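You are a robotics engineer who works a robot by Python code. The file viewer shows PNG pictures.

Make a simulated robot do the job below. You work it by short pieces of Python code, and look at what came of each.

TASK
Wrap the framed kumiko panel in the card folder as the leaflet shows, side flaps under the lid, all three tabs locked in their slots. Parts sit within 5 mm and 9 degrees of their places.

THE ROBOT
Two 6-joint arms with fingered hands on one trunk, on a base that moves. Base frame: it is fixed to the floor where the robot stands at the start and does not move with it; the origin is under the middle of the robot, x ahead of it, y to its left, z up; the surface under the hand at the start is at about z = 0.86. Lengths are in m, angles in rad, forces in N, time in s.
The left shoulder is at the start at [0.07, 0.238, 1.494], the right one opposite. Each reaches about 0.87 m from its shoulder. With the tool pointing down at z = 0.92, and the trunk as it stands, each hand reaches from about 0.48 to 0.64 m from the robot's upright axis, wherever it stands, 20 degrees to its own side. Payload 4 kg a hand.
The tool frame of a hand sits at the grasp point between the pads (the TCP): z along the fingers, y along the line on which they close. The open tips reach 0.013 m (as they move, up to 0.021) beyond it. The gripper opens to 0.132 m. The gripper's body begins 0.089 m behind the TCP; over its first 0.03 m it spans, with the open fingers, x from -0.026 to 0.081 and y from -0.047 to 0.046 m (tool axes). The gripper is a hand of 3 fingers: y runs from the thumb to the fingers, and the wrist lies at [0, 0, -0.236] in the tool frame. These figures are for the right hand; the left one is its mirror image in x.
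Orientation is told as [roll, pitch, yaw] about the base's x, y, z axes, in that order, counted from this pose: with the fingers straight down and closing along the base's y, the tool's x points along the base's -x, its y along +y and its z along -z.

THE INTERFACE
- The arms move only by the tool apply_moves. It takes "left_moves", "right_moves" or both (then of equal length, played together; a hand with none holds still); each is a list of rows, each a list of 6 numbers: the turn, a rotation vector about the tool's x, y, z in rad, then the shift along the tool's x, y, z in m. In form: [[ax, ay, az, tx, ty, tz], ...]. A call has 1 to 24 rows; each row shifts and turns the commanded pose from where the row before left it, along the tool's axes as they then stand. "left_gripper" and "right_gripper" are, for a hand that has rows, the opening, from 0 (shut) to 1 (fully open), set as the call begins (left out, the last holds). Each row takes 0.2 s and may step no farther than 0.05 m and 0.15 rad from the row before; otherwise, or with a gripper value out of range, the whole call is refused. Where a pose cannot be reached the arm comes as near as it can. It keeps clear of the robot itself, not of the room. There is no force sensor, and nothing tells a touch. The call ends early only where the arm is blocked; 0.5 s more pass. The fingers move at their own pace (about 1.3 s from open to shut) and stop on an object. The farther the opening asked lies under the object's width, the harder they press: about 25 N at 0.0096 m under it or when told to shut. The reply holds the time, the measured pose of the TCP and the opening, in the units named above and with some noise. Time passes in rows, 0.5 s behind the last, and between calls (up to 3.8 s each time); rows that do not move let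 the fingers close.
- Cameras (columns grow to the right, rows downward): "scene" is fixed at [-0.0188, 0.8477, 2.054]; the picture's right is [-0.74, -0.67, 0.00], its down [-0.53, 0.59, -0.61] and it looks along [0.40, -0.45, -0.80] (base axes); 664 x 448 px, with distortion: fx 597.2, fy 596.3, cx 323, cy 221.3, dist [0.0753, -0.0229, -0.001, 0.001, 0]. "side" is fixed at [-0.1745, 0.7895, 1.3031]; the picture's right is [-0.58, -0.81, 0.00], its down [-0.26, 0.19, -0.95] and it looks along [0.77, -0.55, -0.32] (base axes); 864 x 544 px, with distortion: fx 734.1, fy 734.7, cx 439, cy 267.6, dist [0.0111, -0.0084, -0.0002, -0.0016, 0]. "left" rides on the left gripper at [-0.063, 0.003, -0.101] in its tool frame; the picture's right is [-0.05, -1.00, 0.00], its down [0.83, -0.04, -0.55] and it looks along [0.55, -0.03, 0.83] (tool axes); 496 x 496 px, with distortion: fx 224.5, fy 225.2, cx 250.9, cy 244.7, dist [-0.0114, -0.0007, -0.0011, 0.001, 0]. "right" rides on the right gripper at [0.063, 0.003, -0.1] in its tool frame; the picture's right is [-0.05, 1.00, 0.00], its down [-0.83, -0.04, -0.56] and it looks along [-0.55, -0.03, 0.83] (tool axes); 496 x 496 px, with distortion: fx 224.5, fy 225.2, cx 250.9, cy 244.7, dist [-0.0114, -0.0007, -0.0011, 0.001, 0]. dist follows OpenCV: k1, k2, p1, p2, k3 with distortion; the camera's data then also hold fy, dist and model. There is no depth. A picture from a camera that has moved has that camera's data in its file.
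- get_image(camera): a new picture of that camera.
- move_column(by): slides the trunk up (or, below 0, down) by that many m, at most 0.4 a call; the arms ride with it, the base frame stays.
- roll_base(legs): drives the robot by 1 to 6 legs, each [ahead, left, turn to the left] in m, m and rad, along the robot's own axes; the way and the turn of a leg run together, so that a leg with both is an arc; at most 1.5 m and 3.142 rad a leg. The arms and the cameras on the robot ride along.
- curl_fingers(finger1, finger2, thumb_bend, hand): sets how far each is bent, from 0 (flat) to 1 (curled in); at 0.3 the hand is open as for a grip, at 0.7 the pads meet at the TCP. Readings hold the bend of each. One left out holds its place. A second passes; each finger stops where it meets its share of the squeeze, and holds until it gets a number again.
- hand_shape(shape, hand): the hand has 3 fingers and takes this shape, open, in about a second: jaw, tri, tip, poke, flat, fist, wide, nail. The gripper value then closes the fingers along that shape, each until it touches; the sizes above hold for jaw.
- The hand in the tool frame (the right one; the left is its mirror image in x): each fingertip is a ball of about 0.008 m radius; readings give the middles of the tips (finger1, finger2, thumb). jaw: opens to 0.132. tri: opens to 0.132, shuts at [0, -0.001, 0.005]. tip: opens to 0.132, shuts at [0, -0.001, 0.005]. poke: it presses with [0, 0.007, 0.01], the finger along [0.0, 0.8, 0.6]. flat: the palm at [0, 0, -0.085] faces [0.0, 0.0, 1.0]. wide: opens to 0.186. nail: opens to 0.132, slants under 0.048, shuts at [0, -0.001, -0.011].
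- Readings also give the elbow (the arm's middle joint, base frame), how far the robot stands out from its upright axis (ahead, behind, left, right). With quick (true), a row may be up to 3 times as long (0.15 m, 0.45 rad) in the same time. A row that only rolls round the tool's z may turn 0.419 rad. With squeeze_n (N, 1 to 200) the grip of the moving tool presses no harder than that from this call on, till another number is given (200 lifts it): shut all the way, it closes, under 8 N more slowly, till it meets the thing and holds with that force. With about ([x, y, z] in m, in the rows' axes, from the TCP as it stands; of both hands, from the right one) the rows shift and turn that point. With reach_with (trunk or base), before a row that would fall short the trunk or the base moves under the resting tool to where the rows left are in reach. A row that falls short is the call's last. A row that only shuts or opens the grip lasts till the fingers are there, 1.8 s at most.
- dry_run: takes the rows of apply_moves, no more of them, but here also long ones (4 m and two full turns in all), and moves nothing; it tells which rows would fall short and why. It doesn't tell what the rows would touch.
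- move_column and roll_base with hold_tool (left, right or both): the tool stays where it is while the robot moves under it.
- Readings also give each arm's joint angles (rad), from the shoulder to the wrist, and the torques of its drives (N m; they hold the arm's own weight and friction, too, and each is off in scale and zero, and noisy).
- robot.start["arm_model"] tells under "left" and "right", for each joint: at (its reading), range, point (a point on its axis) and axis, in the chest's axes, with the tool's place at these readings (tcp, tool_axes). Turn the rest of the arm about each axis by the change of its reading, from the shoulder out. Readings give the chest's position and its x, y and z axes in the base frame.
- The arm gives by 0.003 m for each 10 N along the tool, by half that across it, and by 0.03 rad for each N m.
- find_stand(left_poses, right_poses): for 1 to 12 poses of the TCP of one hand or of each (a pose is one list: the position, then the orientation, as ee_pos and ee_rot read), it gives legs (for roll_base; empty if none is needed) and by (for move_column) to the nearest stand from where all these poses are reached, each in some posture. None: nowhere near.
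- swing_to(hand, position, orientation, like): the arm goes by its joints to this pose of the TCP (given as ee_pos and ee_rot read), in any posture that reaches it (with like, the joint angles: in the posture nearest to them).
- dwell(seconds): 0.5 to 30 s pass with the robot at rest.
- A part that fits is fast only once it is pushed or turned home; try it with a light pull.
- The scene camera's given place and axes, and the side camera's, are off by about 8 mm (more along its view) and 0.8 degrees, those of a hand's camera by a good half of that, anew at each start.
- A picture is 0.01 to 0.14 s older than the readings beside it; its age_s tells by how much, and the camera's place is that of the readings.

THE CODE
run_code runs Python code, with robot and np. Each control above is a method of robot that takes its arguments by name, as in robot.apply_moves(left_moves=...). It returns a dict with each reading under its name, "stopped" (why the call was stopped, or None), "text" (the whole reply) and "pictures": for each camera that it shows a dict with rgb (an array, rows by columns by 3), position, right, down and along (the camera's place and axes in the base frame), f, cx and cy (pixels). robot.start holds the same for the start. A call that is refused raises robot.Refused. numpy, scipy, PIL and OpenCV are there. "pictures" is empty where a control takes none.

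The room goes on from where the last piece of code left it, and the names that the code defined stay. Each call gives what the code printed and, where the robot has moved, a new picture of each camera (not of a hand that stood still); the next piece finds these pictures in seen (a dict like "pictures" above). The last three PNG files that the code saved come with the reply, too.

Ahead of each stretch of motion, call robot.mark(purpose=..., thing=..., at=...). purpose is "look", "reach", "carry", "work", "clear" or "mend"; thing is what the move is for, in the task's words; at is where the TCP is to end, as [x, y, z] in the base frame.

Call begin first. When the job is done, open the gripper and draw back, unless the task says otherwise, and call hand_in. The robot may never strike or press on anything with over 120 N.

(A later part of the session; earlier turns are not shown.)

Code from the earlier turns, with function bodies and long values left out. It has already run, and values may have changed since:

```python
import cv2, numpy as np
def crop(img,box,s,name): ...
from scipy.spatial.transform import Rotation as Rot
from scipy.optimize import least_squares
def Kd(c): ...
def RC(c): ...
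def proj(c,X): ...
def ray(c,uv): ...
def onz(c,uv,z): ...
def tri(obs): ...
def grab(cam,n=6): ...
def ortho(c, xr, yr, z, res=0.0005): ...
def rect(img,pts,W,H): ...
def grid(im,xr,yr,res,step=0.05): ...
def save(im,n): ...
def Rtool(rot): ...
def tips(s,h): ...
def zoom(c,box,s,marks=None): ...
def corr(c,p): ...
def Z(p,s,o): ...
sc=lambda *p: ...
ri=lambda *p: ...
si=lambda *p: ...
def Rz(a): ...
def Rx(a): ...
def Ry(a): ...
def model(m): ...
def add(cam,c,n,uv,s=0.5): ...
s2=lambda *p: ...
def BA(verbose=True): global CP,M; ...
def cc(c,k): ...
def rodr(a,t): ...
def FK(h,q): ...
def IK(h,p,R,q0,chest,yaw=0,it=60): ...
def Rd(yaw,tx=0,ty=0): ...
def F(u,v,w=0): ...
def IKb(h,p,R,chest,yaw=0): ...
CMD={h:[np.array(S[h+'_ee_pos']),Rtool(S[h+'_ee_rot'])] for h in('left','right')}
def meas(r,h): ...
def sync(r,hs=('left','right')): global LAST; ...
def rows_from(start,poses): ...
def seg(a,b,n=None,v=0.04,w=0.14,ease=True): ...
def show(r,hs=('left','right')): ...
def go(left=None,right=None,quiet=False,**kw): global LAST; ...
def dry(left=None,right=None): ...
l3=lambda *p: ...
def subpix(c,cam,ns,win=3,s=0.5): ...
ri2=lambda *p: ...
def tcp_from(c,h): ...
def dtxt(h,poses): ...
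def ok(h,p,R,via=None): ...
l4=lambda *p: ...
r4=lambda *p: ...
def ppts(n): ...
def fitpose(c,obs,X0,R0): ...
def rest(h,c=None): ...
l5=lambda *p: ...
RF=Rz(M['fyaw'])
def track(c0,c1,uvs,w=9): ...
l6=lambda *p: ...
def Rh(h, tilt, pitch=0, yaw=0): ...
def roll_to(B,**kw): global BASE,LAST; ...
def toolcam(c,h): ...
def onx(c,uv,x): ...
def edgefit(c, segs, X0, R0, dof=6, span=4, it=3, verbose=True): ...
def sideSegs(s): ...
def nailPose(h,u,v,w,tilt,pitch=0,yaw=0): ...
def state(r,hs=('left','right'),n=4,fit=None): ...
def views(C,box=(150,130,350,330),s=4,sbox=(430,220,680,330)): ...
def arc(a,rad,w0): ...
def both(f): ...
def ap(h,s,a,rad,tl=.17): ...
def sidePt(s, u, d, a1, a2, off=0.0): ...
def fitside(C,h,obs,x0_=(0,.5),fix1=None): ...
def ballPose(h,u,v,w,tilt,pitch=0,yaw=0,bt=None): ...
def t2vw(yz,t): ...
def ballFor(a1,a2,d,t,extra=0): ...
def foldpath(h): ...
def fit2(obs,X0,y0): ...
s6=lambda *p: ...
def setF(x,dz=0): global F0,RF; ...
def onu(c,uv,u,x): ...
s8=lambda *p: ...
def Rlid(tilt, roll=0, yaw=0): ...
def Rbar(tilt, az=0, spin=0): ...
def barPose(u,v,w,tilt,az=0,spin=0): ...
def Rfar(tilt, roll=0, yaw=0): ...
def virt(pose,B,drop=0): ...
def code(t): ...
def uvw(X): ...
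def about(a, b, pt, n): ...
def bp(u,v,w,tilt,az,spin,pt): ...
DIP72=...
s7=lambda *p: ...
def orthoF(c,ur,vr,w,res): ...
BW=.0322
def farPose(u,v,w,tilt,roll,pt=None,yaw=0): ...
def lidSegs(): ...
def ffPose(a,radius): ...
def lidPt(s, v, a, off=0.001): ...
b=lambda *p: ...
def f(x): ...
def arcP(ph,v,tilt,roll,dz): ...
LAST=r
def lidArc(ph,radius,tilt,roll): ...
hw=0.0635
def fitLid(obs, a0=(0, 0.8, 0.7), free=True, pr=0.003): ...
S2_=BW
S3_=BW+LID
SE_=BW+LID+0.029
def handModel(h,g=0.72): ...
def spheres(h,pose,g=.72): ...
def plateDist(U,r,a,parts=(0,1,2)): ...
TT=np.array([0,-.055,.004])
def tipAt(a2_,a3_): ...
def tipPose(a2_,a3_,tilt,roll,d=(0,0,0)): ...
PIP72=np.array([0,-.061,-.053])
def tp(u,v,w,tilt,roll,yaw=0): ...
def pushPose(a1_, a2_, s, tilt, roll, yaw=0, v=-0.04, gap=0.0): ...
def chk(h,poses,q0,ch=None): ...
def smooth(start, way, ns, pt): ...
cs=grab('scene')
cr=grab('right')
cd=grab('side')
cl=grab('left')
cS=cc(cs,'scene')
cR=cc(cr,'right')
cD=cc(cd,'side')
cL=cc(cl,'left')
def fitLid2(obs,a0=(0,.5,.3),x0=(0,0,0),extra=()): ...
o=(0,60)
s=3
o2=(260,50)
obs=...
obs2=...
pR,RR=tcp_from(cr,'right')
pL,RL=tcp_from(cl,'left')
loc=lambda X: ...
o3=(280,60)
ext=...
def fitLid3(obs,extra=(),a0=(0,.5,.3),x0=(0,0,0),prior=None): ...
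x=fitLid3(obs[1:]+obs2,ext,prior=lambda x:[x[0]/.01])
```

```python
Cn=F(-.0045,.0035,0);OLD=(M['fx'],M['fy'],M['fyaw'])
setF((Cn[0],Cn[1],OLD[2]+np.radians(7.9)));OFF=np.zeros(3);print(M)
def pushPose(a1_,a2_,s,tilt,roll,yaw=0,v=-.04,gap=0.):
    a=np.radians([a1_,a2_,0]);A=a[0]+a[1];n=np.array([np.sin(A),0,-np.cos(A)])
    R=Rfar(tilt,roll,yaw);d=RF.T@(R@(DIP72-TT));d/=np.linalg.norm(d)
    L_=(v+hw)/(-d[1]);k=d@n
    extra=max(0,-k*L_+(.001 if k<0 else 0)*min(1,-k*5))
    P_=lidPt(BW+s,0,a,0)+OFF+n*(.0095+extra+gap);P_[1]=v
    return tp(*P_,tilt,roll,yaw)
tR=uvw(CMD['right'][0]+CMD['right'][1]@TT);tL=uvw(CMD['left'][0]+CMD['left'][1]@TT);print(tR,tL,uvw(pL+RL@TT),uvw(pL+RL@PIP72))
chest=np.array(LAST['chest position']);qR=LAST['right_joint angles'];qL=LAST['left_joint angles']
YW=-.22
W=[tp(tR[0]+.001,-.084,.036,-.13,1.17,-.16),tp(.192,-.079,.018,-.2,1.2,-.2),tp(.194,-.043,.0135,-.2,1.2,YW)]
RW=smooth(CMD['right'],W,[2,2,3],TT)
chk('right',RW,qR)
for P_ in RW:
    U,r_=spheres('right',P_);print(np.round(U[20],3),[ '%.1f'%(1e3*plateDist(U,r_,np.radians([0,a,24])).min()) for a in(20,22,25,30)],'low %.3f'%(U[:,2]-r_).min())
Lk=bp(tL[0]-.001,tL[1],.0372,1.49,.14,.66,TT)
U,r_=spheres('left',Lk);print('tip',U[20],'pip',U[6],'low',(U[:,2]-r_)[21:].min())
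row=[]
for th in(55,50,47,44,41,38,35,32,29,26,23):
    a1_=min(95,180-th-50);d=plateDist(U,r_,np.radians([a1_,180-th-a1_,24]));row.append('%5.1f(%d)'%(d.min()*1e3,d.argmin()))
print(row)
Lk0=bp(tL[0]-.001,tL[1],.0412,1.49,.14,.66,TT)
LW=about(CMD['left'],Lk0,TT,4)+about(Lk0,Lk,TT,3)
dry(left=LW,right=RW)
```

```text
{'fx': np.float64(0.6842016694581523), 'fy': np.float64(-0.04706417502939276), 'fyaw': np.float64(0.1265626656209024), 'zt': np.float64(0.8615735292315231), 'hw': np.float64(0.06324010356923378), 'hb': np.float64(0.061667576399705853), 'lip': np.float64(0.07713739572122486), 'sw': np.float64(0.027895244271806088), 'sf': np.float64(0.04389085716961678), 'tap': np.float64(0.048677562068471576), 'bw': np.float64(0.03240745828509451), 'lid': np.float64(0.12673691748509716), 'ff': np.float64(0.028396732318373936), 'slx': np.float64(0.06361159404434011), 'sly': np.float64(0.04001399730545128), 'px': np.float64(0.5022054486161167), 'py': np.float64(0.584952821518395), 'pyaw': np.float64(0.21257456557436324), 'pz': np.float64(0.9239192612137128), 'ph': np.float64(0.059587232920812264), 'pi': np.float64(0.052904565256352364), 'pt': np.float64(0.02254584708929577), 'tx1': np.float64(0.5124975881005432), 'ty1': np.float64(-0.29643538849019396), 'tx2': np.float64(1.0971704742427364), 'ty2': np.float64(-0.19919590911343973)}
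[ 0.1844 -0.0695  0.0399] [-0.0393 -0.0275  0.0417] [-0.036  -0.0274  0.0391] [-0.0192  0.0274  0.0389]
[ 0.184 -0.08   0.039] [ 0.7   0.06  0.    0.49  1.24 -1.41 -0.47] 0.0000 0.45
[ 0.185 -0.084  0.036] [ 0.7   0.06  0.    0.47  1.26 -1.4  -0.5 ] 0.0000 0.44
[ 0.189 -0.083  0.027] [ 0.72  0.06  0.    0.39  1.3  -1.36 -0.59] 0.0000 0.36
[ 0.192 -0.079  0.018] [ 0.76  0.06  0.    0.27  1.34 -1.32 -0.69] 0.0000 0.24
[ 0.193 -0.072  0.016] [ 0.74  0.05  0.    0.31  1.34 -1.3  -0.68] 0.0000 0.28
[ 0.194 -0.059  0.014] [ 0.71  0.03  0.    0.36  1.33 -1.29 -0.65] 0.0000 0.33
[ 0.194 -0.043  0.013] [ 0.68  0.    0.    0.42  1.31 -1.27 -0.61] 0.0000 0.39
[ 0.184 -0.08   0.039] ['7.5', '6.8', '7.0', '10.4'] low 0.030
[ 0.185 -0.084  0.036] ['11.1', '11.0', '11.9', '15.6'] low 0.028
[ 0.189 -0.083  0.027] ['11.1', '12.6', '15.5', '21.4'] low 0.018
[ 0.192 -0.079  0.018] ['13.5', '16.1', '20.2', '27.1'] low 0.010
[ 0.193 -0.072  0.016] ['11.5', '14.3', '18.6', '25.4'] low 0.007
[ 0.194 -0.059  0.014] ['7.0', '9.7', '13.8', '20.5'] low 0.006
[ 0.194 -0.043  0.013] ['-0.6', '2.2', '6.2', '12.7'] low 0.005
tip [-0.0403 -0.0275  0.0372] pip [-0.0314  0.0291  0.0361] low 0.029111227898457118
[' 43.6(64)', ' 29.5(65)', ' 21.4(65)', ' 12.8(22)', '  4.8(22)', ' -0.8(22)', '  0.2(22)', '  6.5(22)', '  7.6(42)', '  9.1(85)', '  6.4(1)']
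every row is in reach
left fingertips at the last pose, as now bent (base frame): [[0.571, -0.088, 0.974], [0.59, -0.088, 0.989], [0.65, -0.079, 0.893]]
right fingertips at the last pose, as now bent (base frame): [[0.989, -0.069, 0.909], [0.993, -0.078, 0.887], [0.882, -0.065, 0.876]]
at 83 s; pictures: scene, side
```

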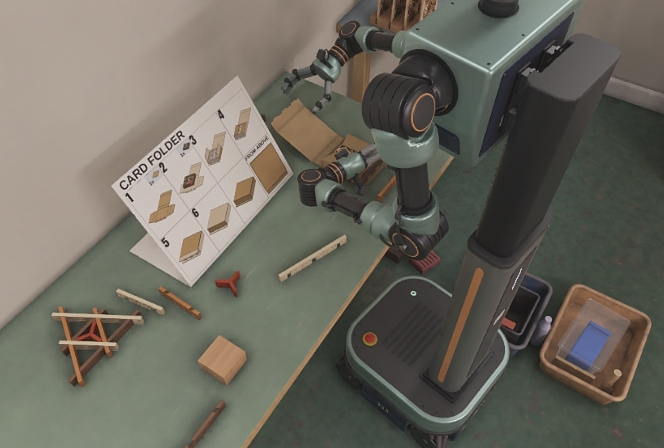

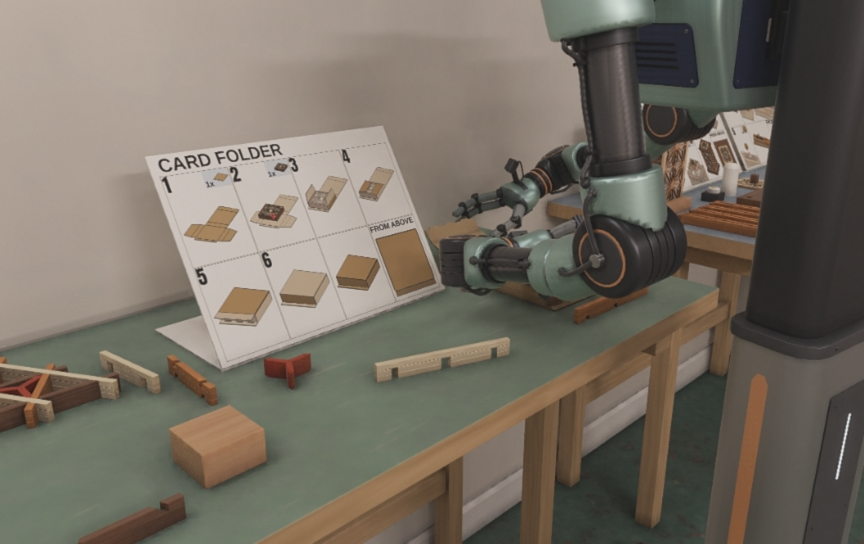

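```python
YW=-.28
W=[tp(tR[0]+.001,-.084,.036,-.13,1.17,-.19),tp(.191,-.079,.019,-.2,1.2,-.26),tp(.194,-.044,.0145,-.2,1.2,YW)]
RW=smooth(CMD['right'],W,[2,2,3],TT)
Lk0=bp(tL[0]-.001,tL[1],.0412,1.46,.14,.66,TT);Lk=bp(tL[0]-.001,tL[1],.037,1.455,.14,.66,TT)
print(spheres('left',Lk)[0][6])
LW=about(CMD['left'],Lk0,TT,4)+about(Lk0,Lk,TT,3)
dry(left=LW,right=RW)
robot.mark(purpose='mend',thing='lid of the card folder',at=[float(x) for x in RW[-1][0]])
r=go(left=LW,right=RW)
def look():
    global cs,cr,cd,cl,cS,cR,cD,cL,pR,RR,pL,RL
    cs=grab('scene');cr=grab('right');cd=grab('side');cl=grab('left');cS=cc(cs,'scene');cR=cc(cr,'right');cD=cc(cd,'side');cL=cc(cl,'left')
    pR,RR=tcp_from(cr,'right');pL,RL=tcp_from(cl,'left')
    print('R tip',uvw(pR+RR@TT),'L tip',uvw(pL+RL@TT),'L pip',uvw(pL+RL@PIP72))
look()
save(zoom(cs,(260,50,400,200),6),'a.png');save(zoom(cr,(0,60,330,390),3),'b.png');save(zoom(cl,(280,60,496,400),3),'c.png')
```

```text
[-0.0326  0.0293  0.0375]
every row is in reach
left fingertips at the last pose, as now bent (base frame): [[0.572, -0.092, 0.973], [0.591, -0.092, 0.988], [0.65, -0.079, 0.893]]
right fingertips at the last pose, as now bent (base frame): [[0.989, -0.077, 0.91], [0.992, -0.086, 0.888], [0.882, -0.066, 0.877]]
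t 84.9 stopped None
left pos [ 0.6149 -0.0817  0.942 ] err mm [ 1.  -0.3 -0.1] roterr [ 0.008 -0.02  -0.002] w 0.0948 q [-0.426, -0.117, 0.0, 1.756, 1.374, -1.515, -2.492] tq [-1.81, 0.01, -1.05, 0.72, -1.08, 0.18, 0.3]
right pos [ 0.9352 -0.0783  0.8918] err mm [ 0.6 -0.2  3.4] roterr [ 0.003 -0.006  0.004] w 0.0952 q [0.553, 0.01, 0.0, 0.651, 1.307, -1.25, -0.501] tq [11.78, -1.35, -0.22, 5.16, 1.2, -0.35, -0.23]
R tip [ 0.1944 -0.0443  0.0165] L tip [-0.0378 -0.0273  0.0383] L pip [-0.03    0.0295  0.0393]
at 85 s; pictures: scene, right, left, side, a.png, b.png, c.png
```

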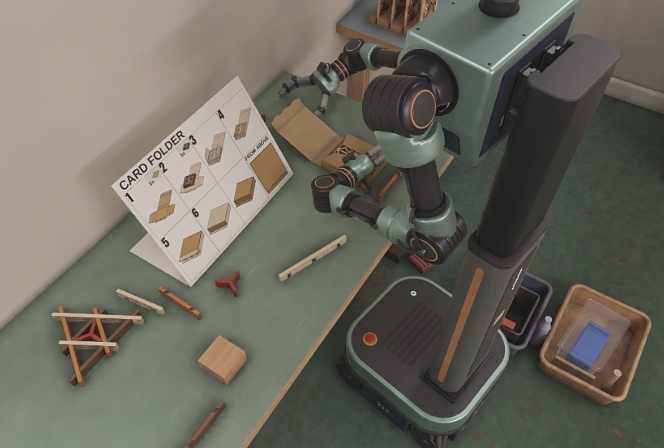

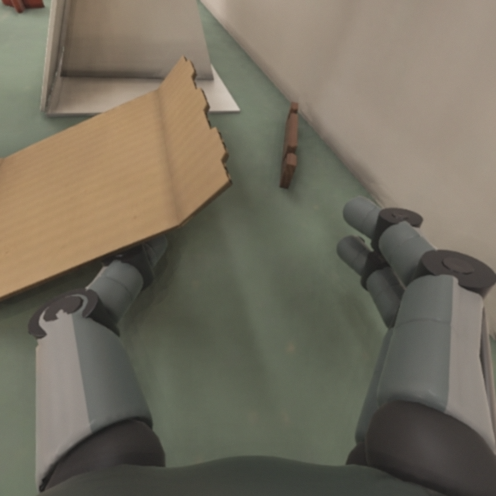

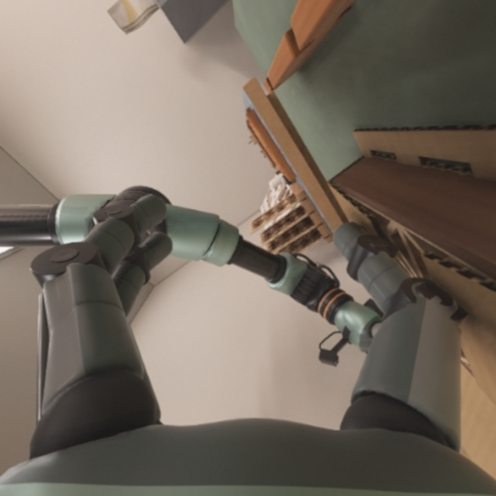

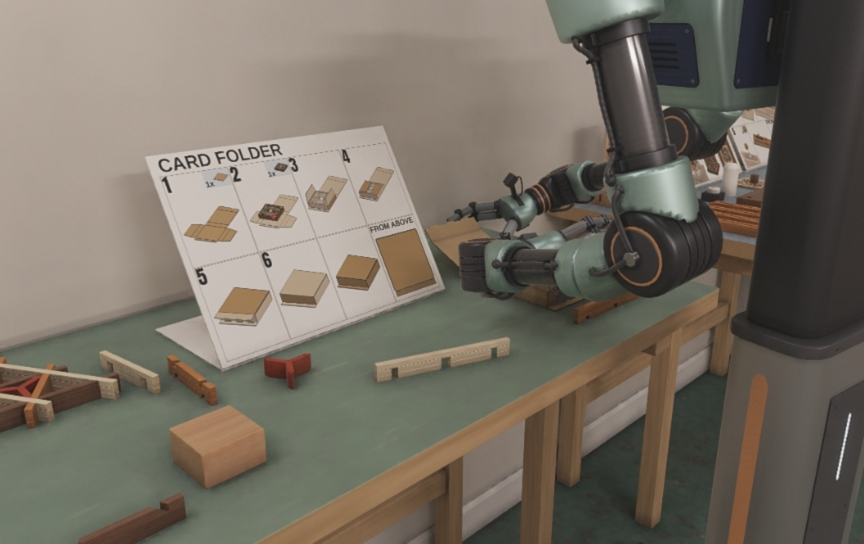

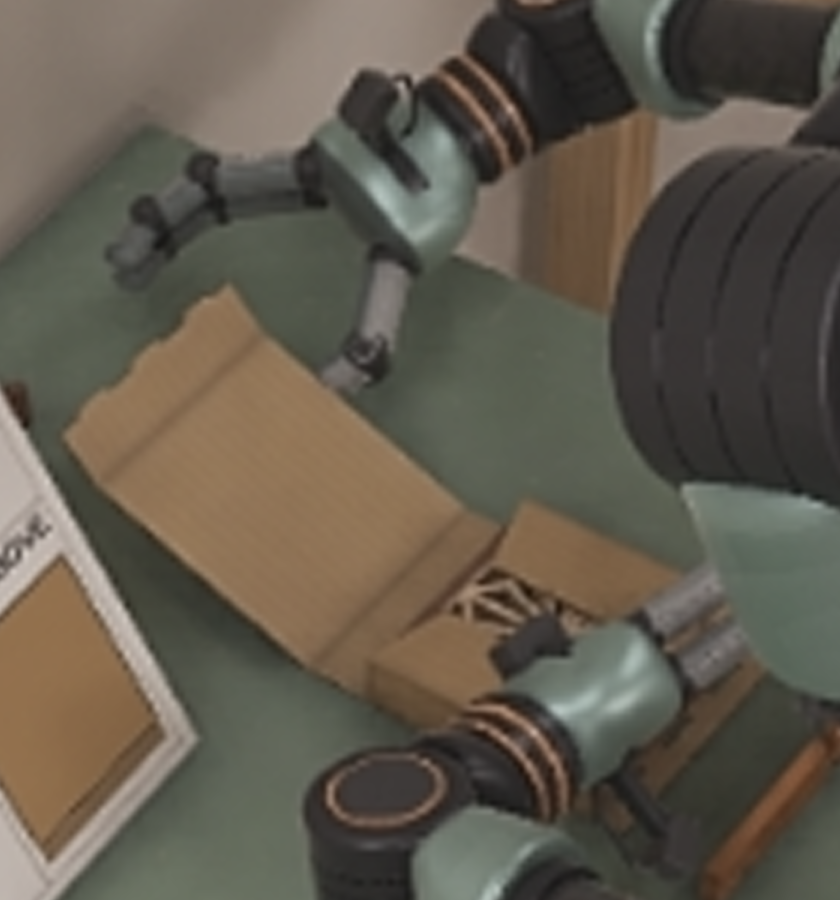

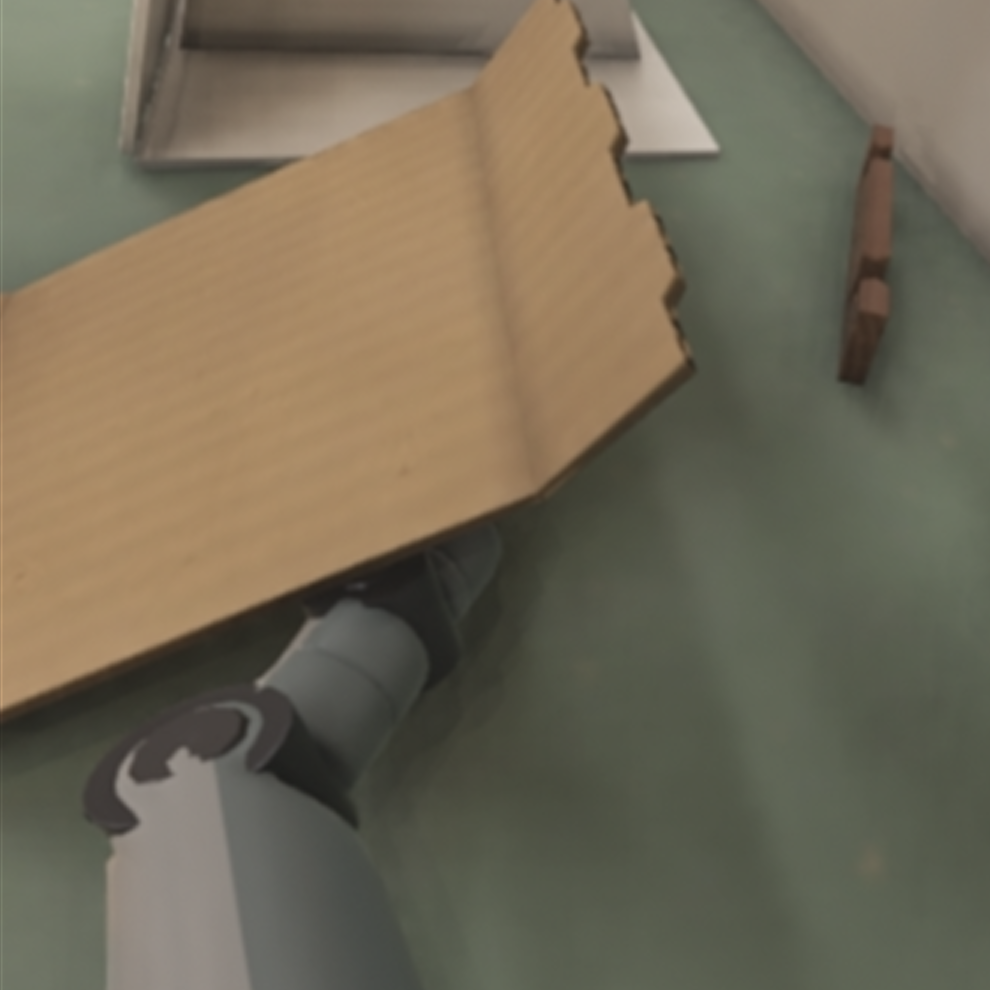

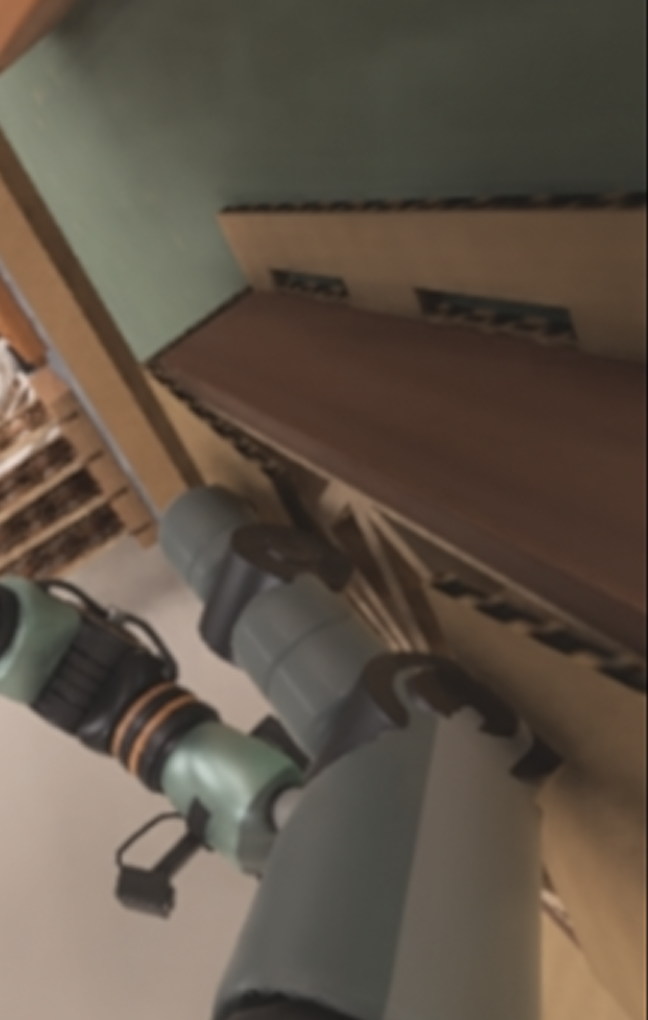

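```python
sched=[(0,27,.097,-.2,1.2,-.27,-.042),(12,38,.098,-.17,1.19,-.22,-.039),(30,46,.099,-.12,1.17,-.15,-.038),(55,46,.10,-.03,1.15,-.08,-.038),(76,46,.101,.04,1.15,-.04,-.038)]
W=[pushPose(a,b,s_,t,ro,yw,v) for a,b,s_,t,ro,yw,v in sched]
RW=smooth(CMD['right'],W,[2,2,2,3,4],TT)
chk('right',RW,LAST['right_joint angles'])
UL,rl=spheres('left',(pL,RL))
for P_ in RW[-3:]:
    U,r_=spheres('right',P_);print('hand gap',(np.linalg.norm(U[:,None]-UL[None],axis=2)-r_[:,None]-rl[None]).min())
print('lid-left',plateDist(UL,rl,np.radians([76,46,24])).min(),plateDist(UL,rl,np.radians([70,54,24])).min())
t=dtxt('right',RW);print(t)
if t.startswith('every'):
    robot.mark(purpose='work',thing='lid of the card folder',at=[float(x) for x in RW[-1][0]])
    r=go(right=RW);look()
    save(zoom(cs,(280,70,410,220),6),'a.png');save(zoom(cr,(0,60,330,390),3),'b.png');save(zoom(cl,(100,60,496,456),2.4),'c.png')
```

```text
[ 0.194 -0.043  0.018] [ 0.55  0.    0.    0.66  1.3  -1.25 -0.49] 0.0000 0.41
[ 0.192 -0.042  0.026] [ 0.53  0.    0.    0.72  1.28 -1.26 -0.45] 0.0000 0.40
[ 0.186 -0.041  0.044] [ 0.49  0.    0.    0.85  1.24 -1.31 -0.35] 0.0000 0.40
[ 0.175 -0.039  0.068] [ 0.45 -0.    0.    1.    1.21 -1.38 -0.24] 0.0000 0.40
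[ 0.156 -0.038  0.091] [ 0.4  -0.    0.    1.15  1.18 -1.45 -0.13] 0.0000 0.40
[ 0.133 -0.038  0.109] [ 0.35  0.    0.    1.29  1.17 -1.53 -0.04] 0.0000 0.40
[ 0.111 -0.038  0.118] [ 0.3   0.    0.    1.38  1.16 -1.58  0.02] 0.0000 0.40
[ 0.09  -0.038  0.125] [ 0.26  0.    0.    1.46  1.16 -1.63  0.07] 0.0000 0.37
[ 0.072 -0.038  0.127] [ 0.23  0.01  0.    1.51  1.16 -1.67  0.11] 0.0000 0.34
[ 0.058 -0.038  0.127] [ 0.2   0.01  0.    1.54  1.17 -1.69  0.13] 0.0000 0.31
[ 0.045 -0.038  0.127] [ 0.17  0.01  0.    1.57  1.17 -1.71  0.14] 0.0000 0.29
[ 0.034 -0.038  0.126] [ 0.15  0.01  0.    1.6   1.18 -1.73  0.15] 0.0000 0.28
[ 0.026 -0.038  0.123] [ 0.13  0.01  0.    1.61  1.18 -1.73  0.16] 0.0000 0.27
hand gap 0.10446136518381344
hand gap 0.09638074089613995
hand gap 0.08932016132843819
lid-left 0.04827423760273185 0.04450778193184422
every row is in reach
right fingertips at the last pose, as now bent (base frame): [[0.825, -0.066, 0.991], [0.825, -0.076, 0.969], [0.712, -0.082, 0.985]]
t 88.8 stopped None
right pos [ 0.77   -0.0813  0.9833] err mm [ 0.3 -0.9 -0.6] roterr [-0.    -0.004  0.005] w 0.0951 q [0.126, 0.023, 0.0, 1.613, 1.19, -1.733, 0.152] tq [8.26, -1.15, -0.66, 6.03, 1.23, -0.07, -0.29]
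R tip [ 0.0273 -0.0388  0.1217] L tip [-0.0381 -0.029   0.0384] L pip [-0.0304  0.0278  0.0391]
at 89 s; pictures: scene, right, side, a.png, b.png, c.png
```

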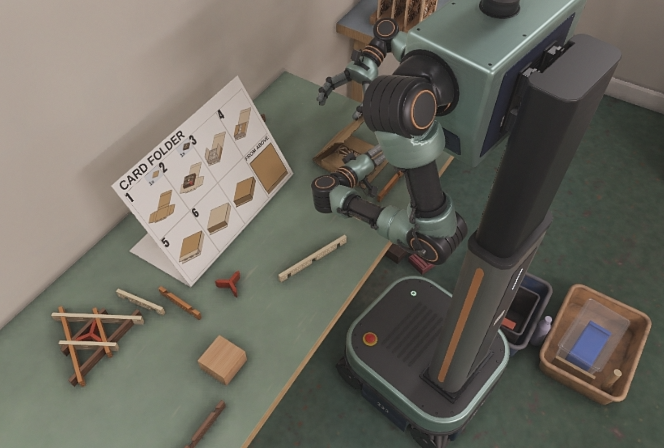

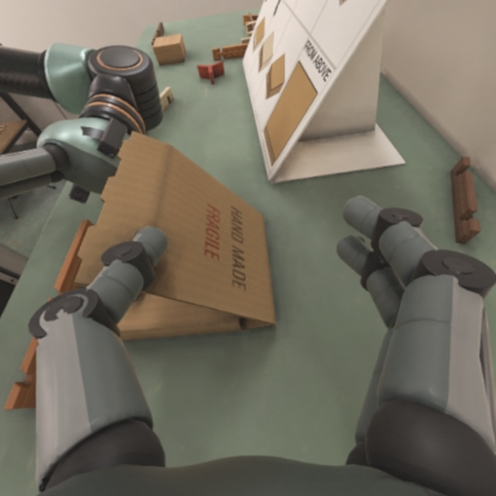

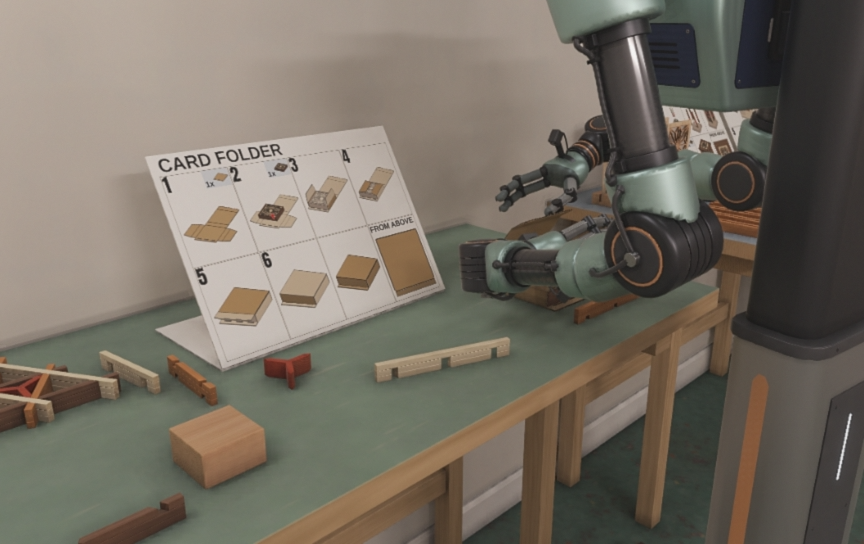

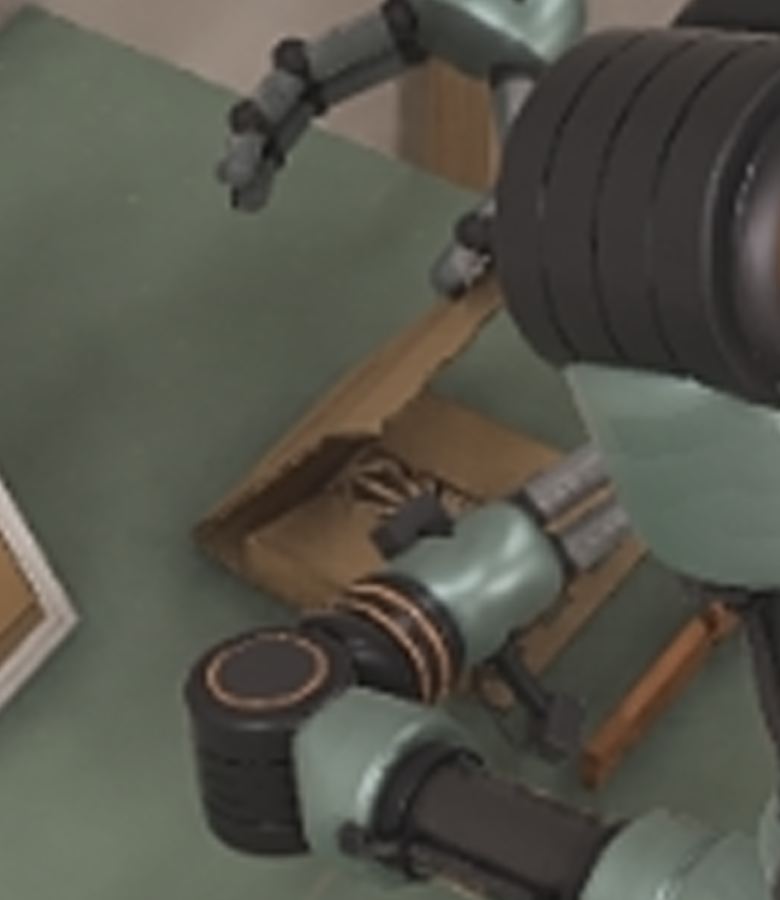

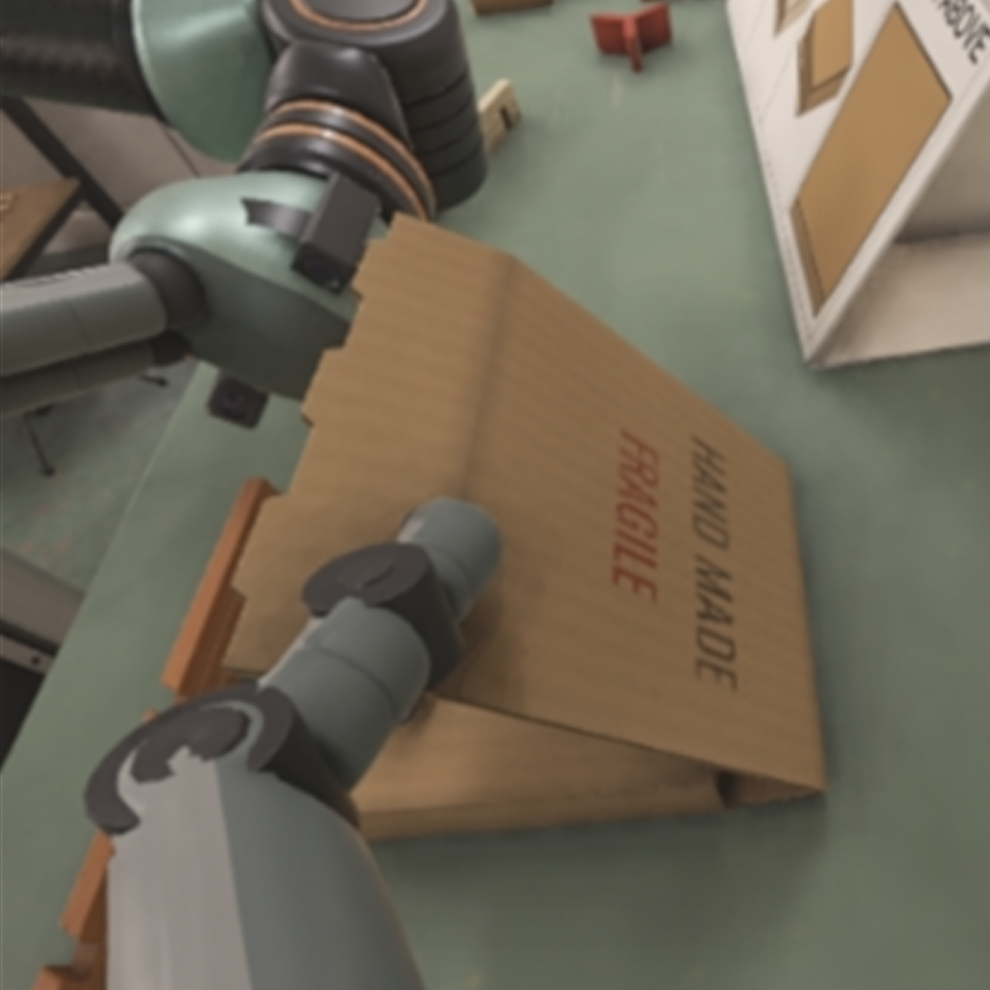

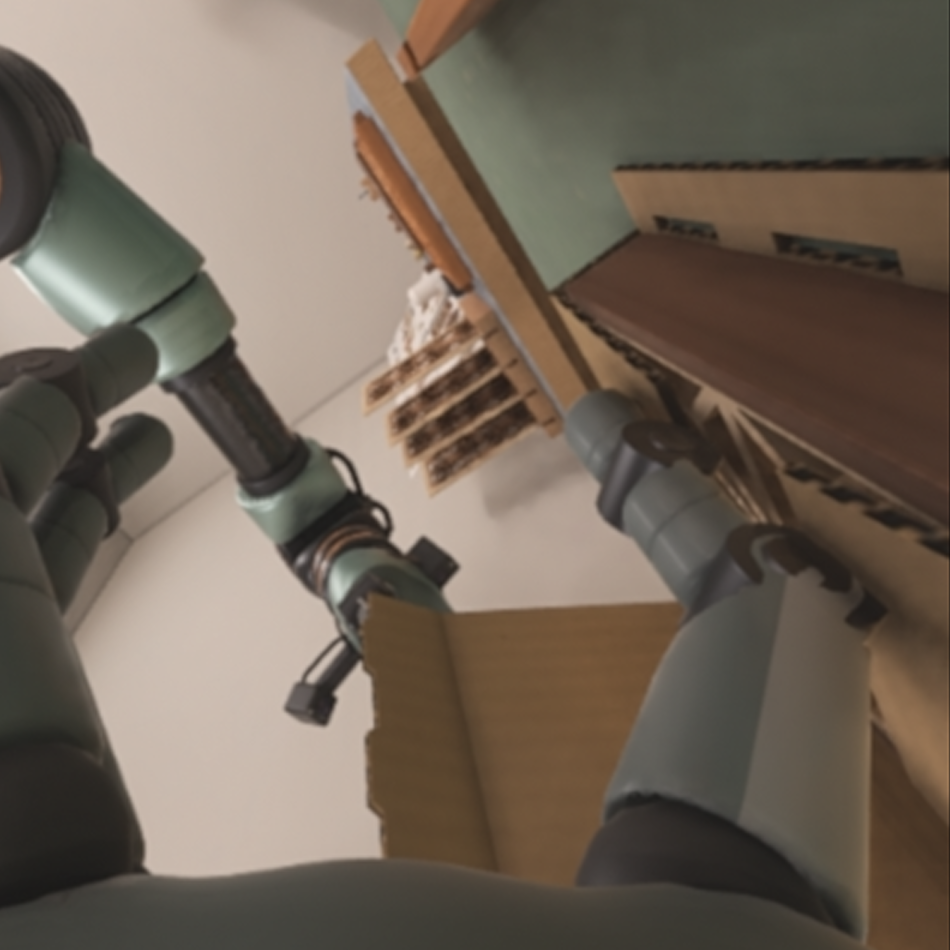

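```python
o=(0,60);s=3;o3=(100,60)
obs=[(cR,S2_,hw,-.001,Z((786,462),s,o)),(cR,S2_,-hw,-.001,Z((825,793),s,o)),(cR,S3_,hw,-.001,Z((512,254),s,o)),(cR,SE_,hw,-.001,Z((396,212),s,o)),(cR,SE_,-hw,-.001,Z((222,668),s,o)),(cR,0,-hw,-.001,Z((724,808),s,o)),
 (cL,S3_,-hw,.001,Z((443,613),2.4,o3)),(cL,SE_,-hw,.001,Z((372,596),2.4,o3)),(cS,S2_,hw,0,Z((194,535),6,(280,70)))]
ext=[(cL,(-.077,-.0635,.002),Z((613,171),2.4,o3)),(cL,(-.0658,-.012,.002),Z((773,232),2.4,o3)),(cL,(-.0658,.012,.002),Z((896,250),2.4,o3)),(cL,(-.0658,-.052,.002),Z((653,215),2.4,o3)),(cL,(-.0658,-.028,.002),Z((713,223),2.4,o3))]
x=fitLid3(obs,ext,(1.2,.9,.4))
# small box on the left hand: lens centre, seen now by the right camera and by the scene camera
X=tri([(cR,Z((322,272),s,o)),(cS,Z((437,508),6,(280,70)))]);print(X)
X=X[0] if isinstance(X,tuple) else X
print(uvw(X),RL.T@(X-pL))
UL,rl=spheres('left',(pL,RL))
save(zoom(cr,(0,60,330,390),3,proj(cR,np.array([F(*u) for u in UL[[21,22,42,43]+list(range(63,87))]]))),'b.png')
```

```text
ang [ 16.8 108.2  24.1] du,dv,dz mm [ 0.4  1.  -1. ] yaw -0.1 res [ 1.3  1.9  0.8 -0.3  0.3 -1.1  0.1 -0.8 -1.1 -1.1  2.1 -0.4  1.3 -0.1  1.2 -1.8 -0.9 -0.  -0.9  0.6 -0.9 -0.6  0.4 -0.7 -0.3 -0.3  0.4 -0.1]
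(array([0.6373, 0.0184, 0.9724]), [array([-1.5,  0.6]), array([-0.6,  0. ])])
[-0.0383  0.0708  0.1108] [ 0.0341 -0.0018 -0.1019]
at 89 s; pictures: b.png
```

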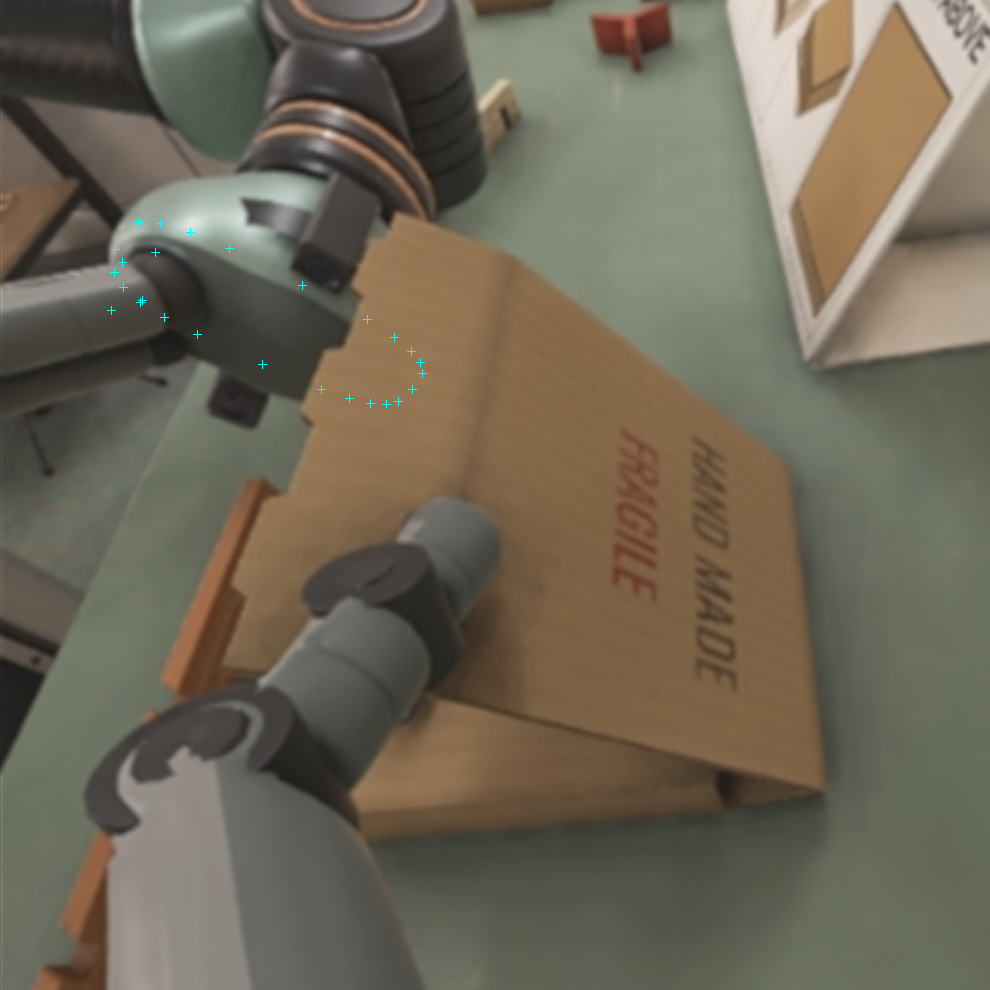

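```python
T88=np.array([0,-.066,.005]);F88=np.array([-.012,.066,.005]);G88=np.array([.012,.066,.005])
_hm=handModel
def handModel(h,g=.72):
    if g<.8: return _hm(h,g)
    S=_hm(h,.72);S2=[]
    C=[(.033,-.10),(.069,-.058),(.0675,-.021),(.066,.005)];rs=[.0115,.0105,.0095,.0085]
    for x,sg in((0,-1),(.012,1),(-.012,1)):
        for i in range(3):
            for t in np.linspace(0,1,7): S2.append([x,sg*(C[i][0]*(1-t)+C[i+1][0]*t),C[i][1]*(1-t)+C[i+1][1]*t,rs[i]*(1-t)+rs[i+1]*t])
    S[:63]=S2;return S
OFF=np.array([.0004,.001,-.001])
def clampPose(fu,fw,a1_,A_,roll,yaw,fv=-.04,gap=0.):
    # finger2 at (fu,fv,fw); thumb on the lid's outer face for wall angle a1_, lid angle A_
    B2_=lidPt(BW,0,np.radians([a1_,0,0]),0)+OFF;n=np.array([np.sin(np.radians(A_)),0,-np.cos(np.radians(A_))])
    def g(t):
        P_=farPose(fu,fv,fw,t,roll,pt=F88,yaw=yaw);return (uvw(P_[0]+P_[1]@T88)-B2_)@n-.0095-gap
    from scipy.optimize import brentq
    t=brentq(g,np.radians(180-A_)-.5,np.radians(180-A_)+.5);P_=farPose(fu,fv,fw,t,roll,pt=F88,yaw=yaw)
    th=uvw(P_[0]+P_[1]@T88);return P_,t,th,(th-B2_)@np.array([np.cos(np.radians(A_)),0,np.sin(np.radians(A_))])
qR=LAST['right_joint angles'];chest=np.array(LAST['chest position'])
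for roll,yaw in((1.15,-.25),(1.15,-.35),(1.25,-.2),(1.25,-.3),(1.05,-.35)):
    P_,t,th,s_=clampPose(.112,.0115,17,128,roll,yaw)
    U,r_=spheres('right',P_,.88);q,e,mg,_=IK('right',*P_,qR,chest)
    print(roll,yaw,round(t,3),th.round(3),round(s_,4),q.round(2),round(mg,2),'low',np.sort(U[:,2]-r_)[[0]].round(4),'dip,pip',(U[[55,48],2]-r_[[55,48]]).round(4),'plate',plateDist(U[21:],r_[21:],np.radians([17,111,24])).min().round(4),code(dtxt('right',[P_])))
```

```text
1.15 -0.25 0.76 [ 0.028 -0.013  0.11 ] 0.1207 [ 0.18 -0.    0.    1.27  1.25 -1.7   0.65] 0.3 low [0.003] dip,pip [0.0087 0.0176] plate 0.0079  ok 
1.15 -0.35 0.741 [ 0.029 -0.005  0.109] 0.1186 [ 0.1  -0.    0.    1.37  1.25 -1.61  0.68] 0.4 low [0.003] dip,pip [0.0088 0.018 ] plate 0.0079  ok 
1.25 -0.2 0.766 [ 0.027 -0.019  0.111] 0.1217 [ 0.18  0.02  0.    1.22  1.33 -1.69  0.6 ] 0.32 low [0.003] dip,pip [0.0069 0.0132] plate 0.0079  ok 
1.25 -0.3 0.75 [ 0.028 -0.01   0.11 ] 0.12 [ 0.1   0.02  0.    1.33  1.35 -1.59  0.63] 0.42 low [0.003] dip,pip [0.007  0.0135] plate 0.0074  ok 
1.05 -0.35 0.743 [ 0.029 -0.003  0.108] 0.1183 [ 0.15 -0.02  0.    1.37  1.16 -1.68  0.71] 0.32 low [0.003] dip,pip [0.0105 0.0221] plate 0.0079  ok
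at 89 s; pictures: scene, side
```

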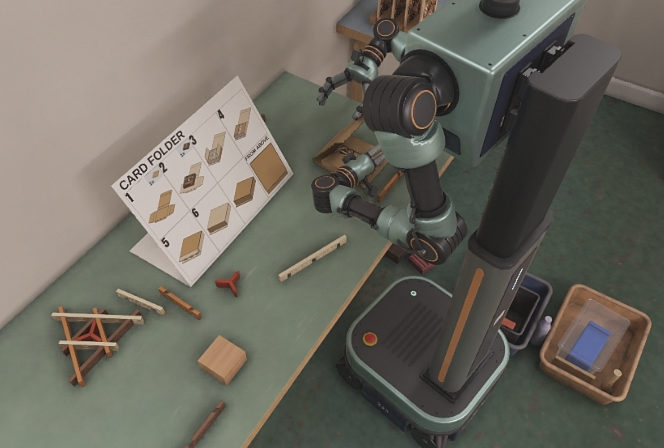

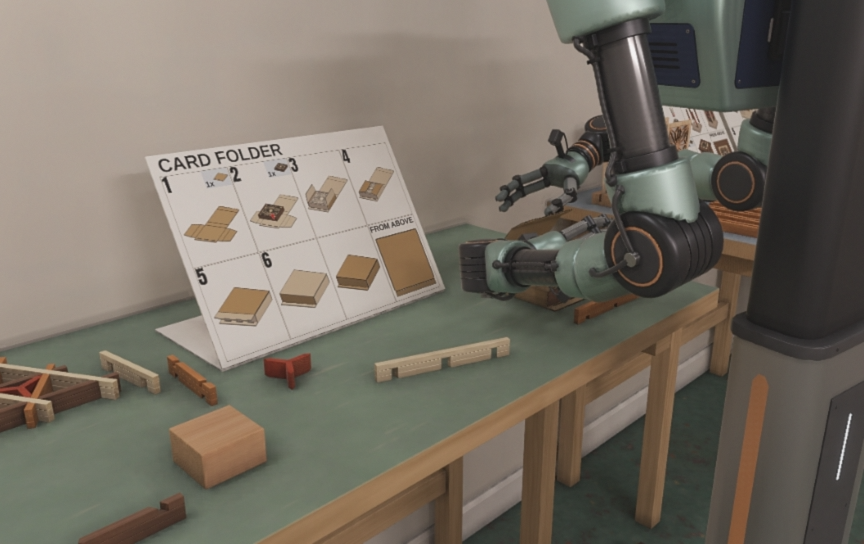

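```python
Pe,t,th,s_=clampPose(.1115,.0115,17,128,1.2,-.12);print(t,th,s_)
dA=np.array([np.cos(np.radians(128)),0,np.sin(np.radians(128))])
R0_=CMD['right'][1];Rm=R0_@Rot.from_rotvec(.3*Rot.from_matrix(R0_.T@Pe[1]).as_rotvec()).as_matrix()
Xm=F(*(th-dA*.003+[0,-.004,0]));Pm=(Xm-Rm@T88,Rm)
RW=smooth(CMD['right'],[Pm,Pe],[3,7],T88)
for P_ in RW: print(uvw(P_[0]+P_[1]@T88).round(4),uvw(P_[0]+P_[1]@F88).round(4))
Lp=(CMD['left'][0]+[0,0,-.0015],CMD['left'][1])
t_=robot.dry_run(right_moves=rows_from(CMD['right'],RW))['text'];print(t_, np.abs(np.array(rows_from(CMD['right'],RW))[:,:3]).max(), np.linalg.norm(np.array(rows_from(CMD['right'],RW))[:,:3],axis=1).max())
if t_.startswith('every'):
    robot.mark(purpose='reach',thing='back wall of the card folder',at=[float(x) for x in RW[-1][0]])
    r=go(left=seg(CMD['left'],Lp,n=2),right=RW,right_gripper=.88);print(r['right_fingertips']);look()
    save(zoom(cs,(280,70,410,220),6),'a.png');save(zoom(cr,(100,60,496,400),2.5),'b.png');save(zoom(cl,(100,60,496,456),2.4),'c.png')
```

```text
0.7782898716183293 [ 0.0265 -0.0254  0.1121] 0.12293454780921655
[ 0.021  -0.0337  0.117 ] [ 0.1505 -0.0448  0.0911]
[ 0.0261 -0.031   0.1119] [ 0.1533 -0.0431  0.0765]
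[ 0.0283 -0.0294  0.1098] [ 0.1524 -0.0423  0.065 ]
[ 0.0285 -0.0284  0.1098] [ 0.1488 -0.042   0.0559]
[ 0.0285 -0.0276  0.1098] [ 0.1445 -0.0417  0.0472]
[ 0.0285 -0.0269  0.11  ] [ 0.1394 -0.0414  0.0389]
[ 0.0283 -0.0263  0.1102] [ 0.1336 -0.0411  0.031 ]
[ 0.0279 -0.0259  0.1106] [ 0.127  -0.0407  0.0238]
[ 0.0273 -0.0256  0.1113] [ 0.1196 -0.0404  0.0173]
[ 0.0265 -0.0254  0.1121] [ 0.1115 -0.04    0.0115]
every row is in reach
right fingertips at the last pose, as now bent (base frame): [[0.809, -0.064, 0.897], [0.793, -0.073, 0.881], [0.721, -0.07, 0.967]] 0.07099612986358736 0.0746202952376448
t 91.3 stopped None
left pos [ 0.614  -0.0817  0.9426] err mm [ 0.1 -0.3  2. ] roterr [ 0.001 -0.024  0.   ] w 0.0951 q [-0.424, -0.119, 0.0, 1.751, 1.379, -1.513, -2.501] tq [-1.23, 0.86, -1.01, -1.4, -2.01, 0.99, 0.37]
right pos [ 0.7628 -0.0735  0.9281] err mm [ 0.8 -0.3 -0.6] roterr [-0.003 -0.008 -0.002] w 0.1157 q [0.257, 0.012, 0.0, 1.157, 1.271, -1.789, 0.578] tq [9.66, -1.25, -0.74, 5.24, 1.24, -0.35, -0.28]
[[0.0116, 0.066, 0.0054], [-0.0118, 0.0646, 0.0043], [0.0011, -0.0647, 0.0051]]
R tip [ 0.0347 -0.0277  0.1043] L tip [-0.0375 -0.0292  0.0382] L pip [-0.0297  0.0276  0.0389]
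at 91 s; pictures: scene, right, side, a.png, b.png, c.png
```

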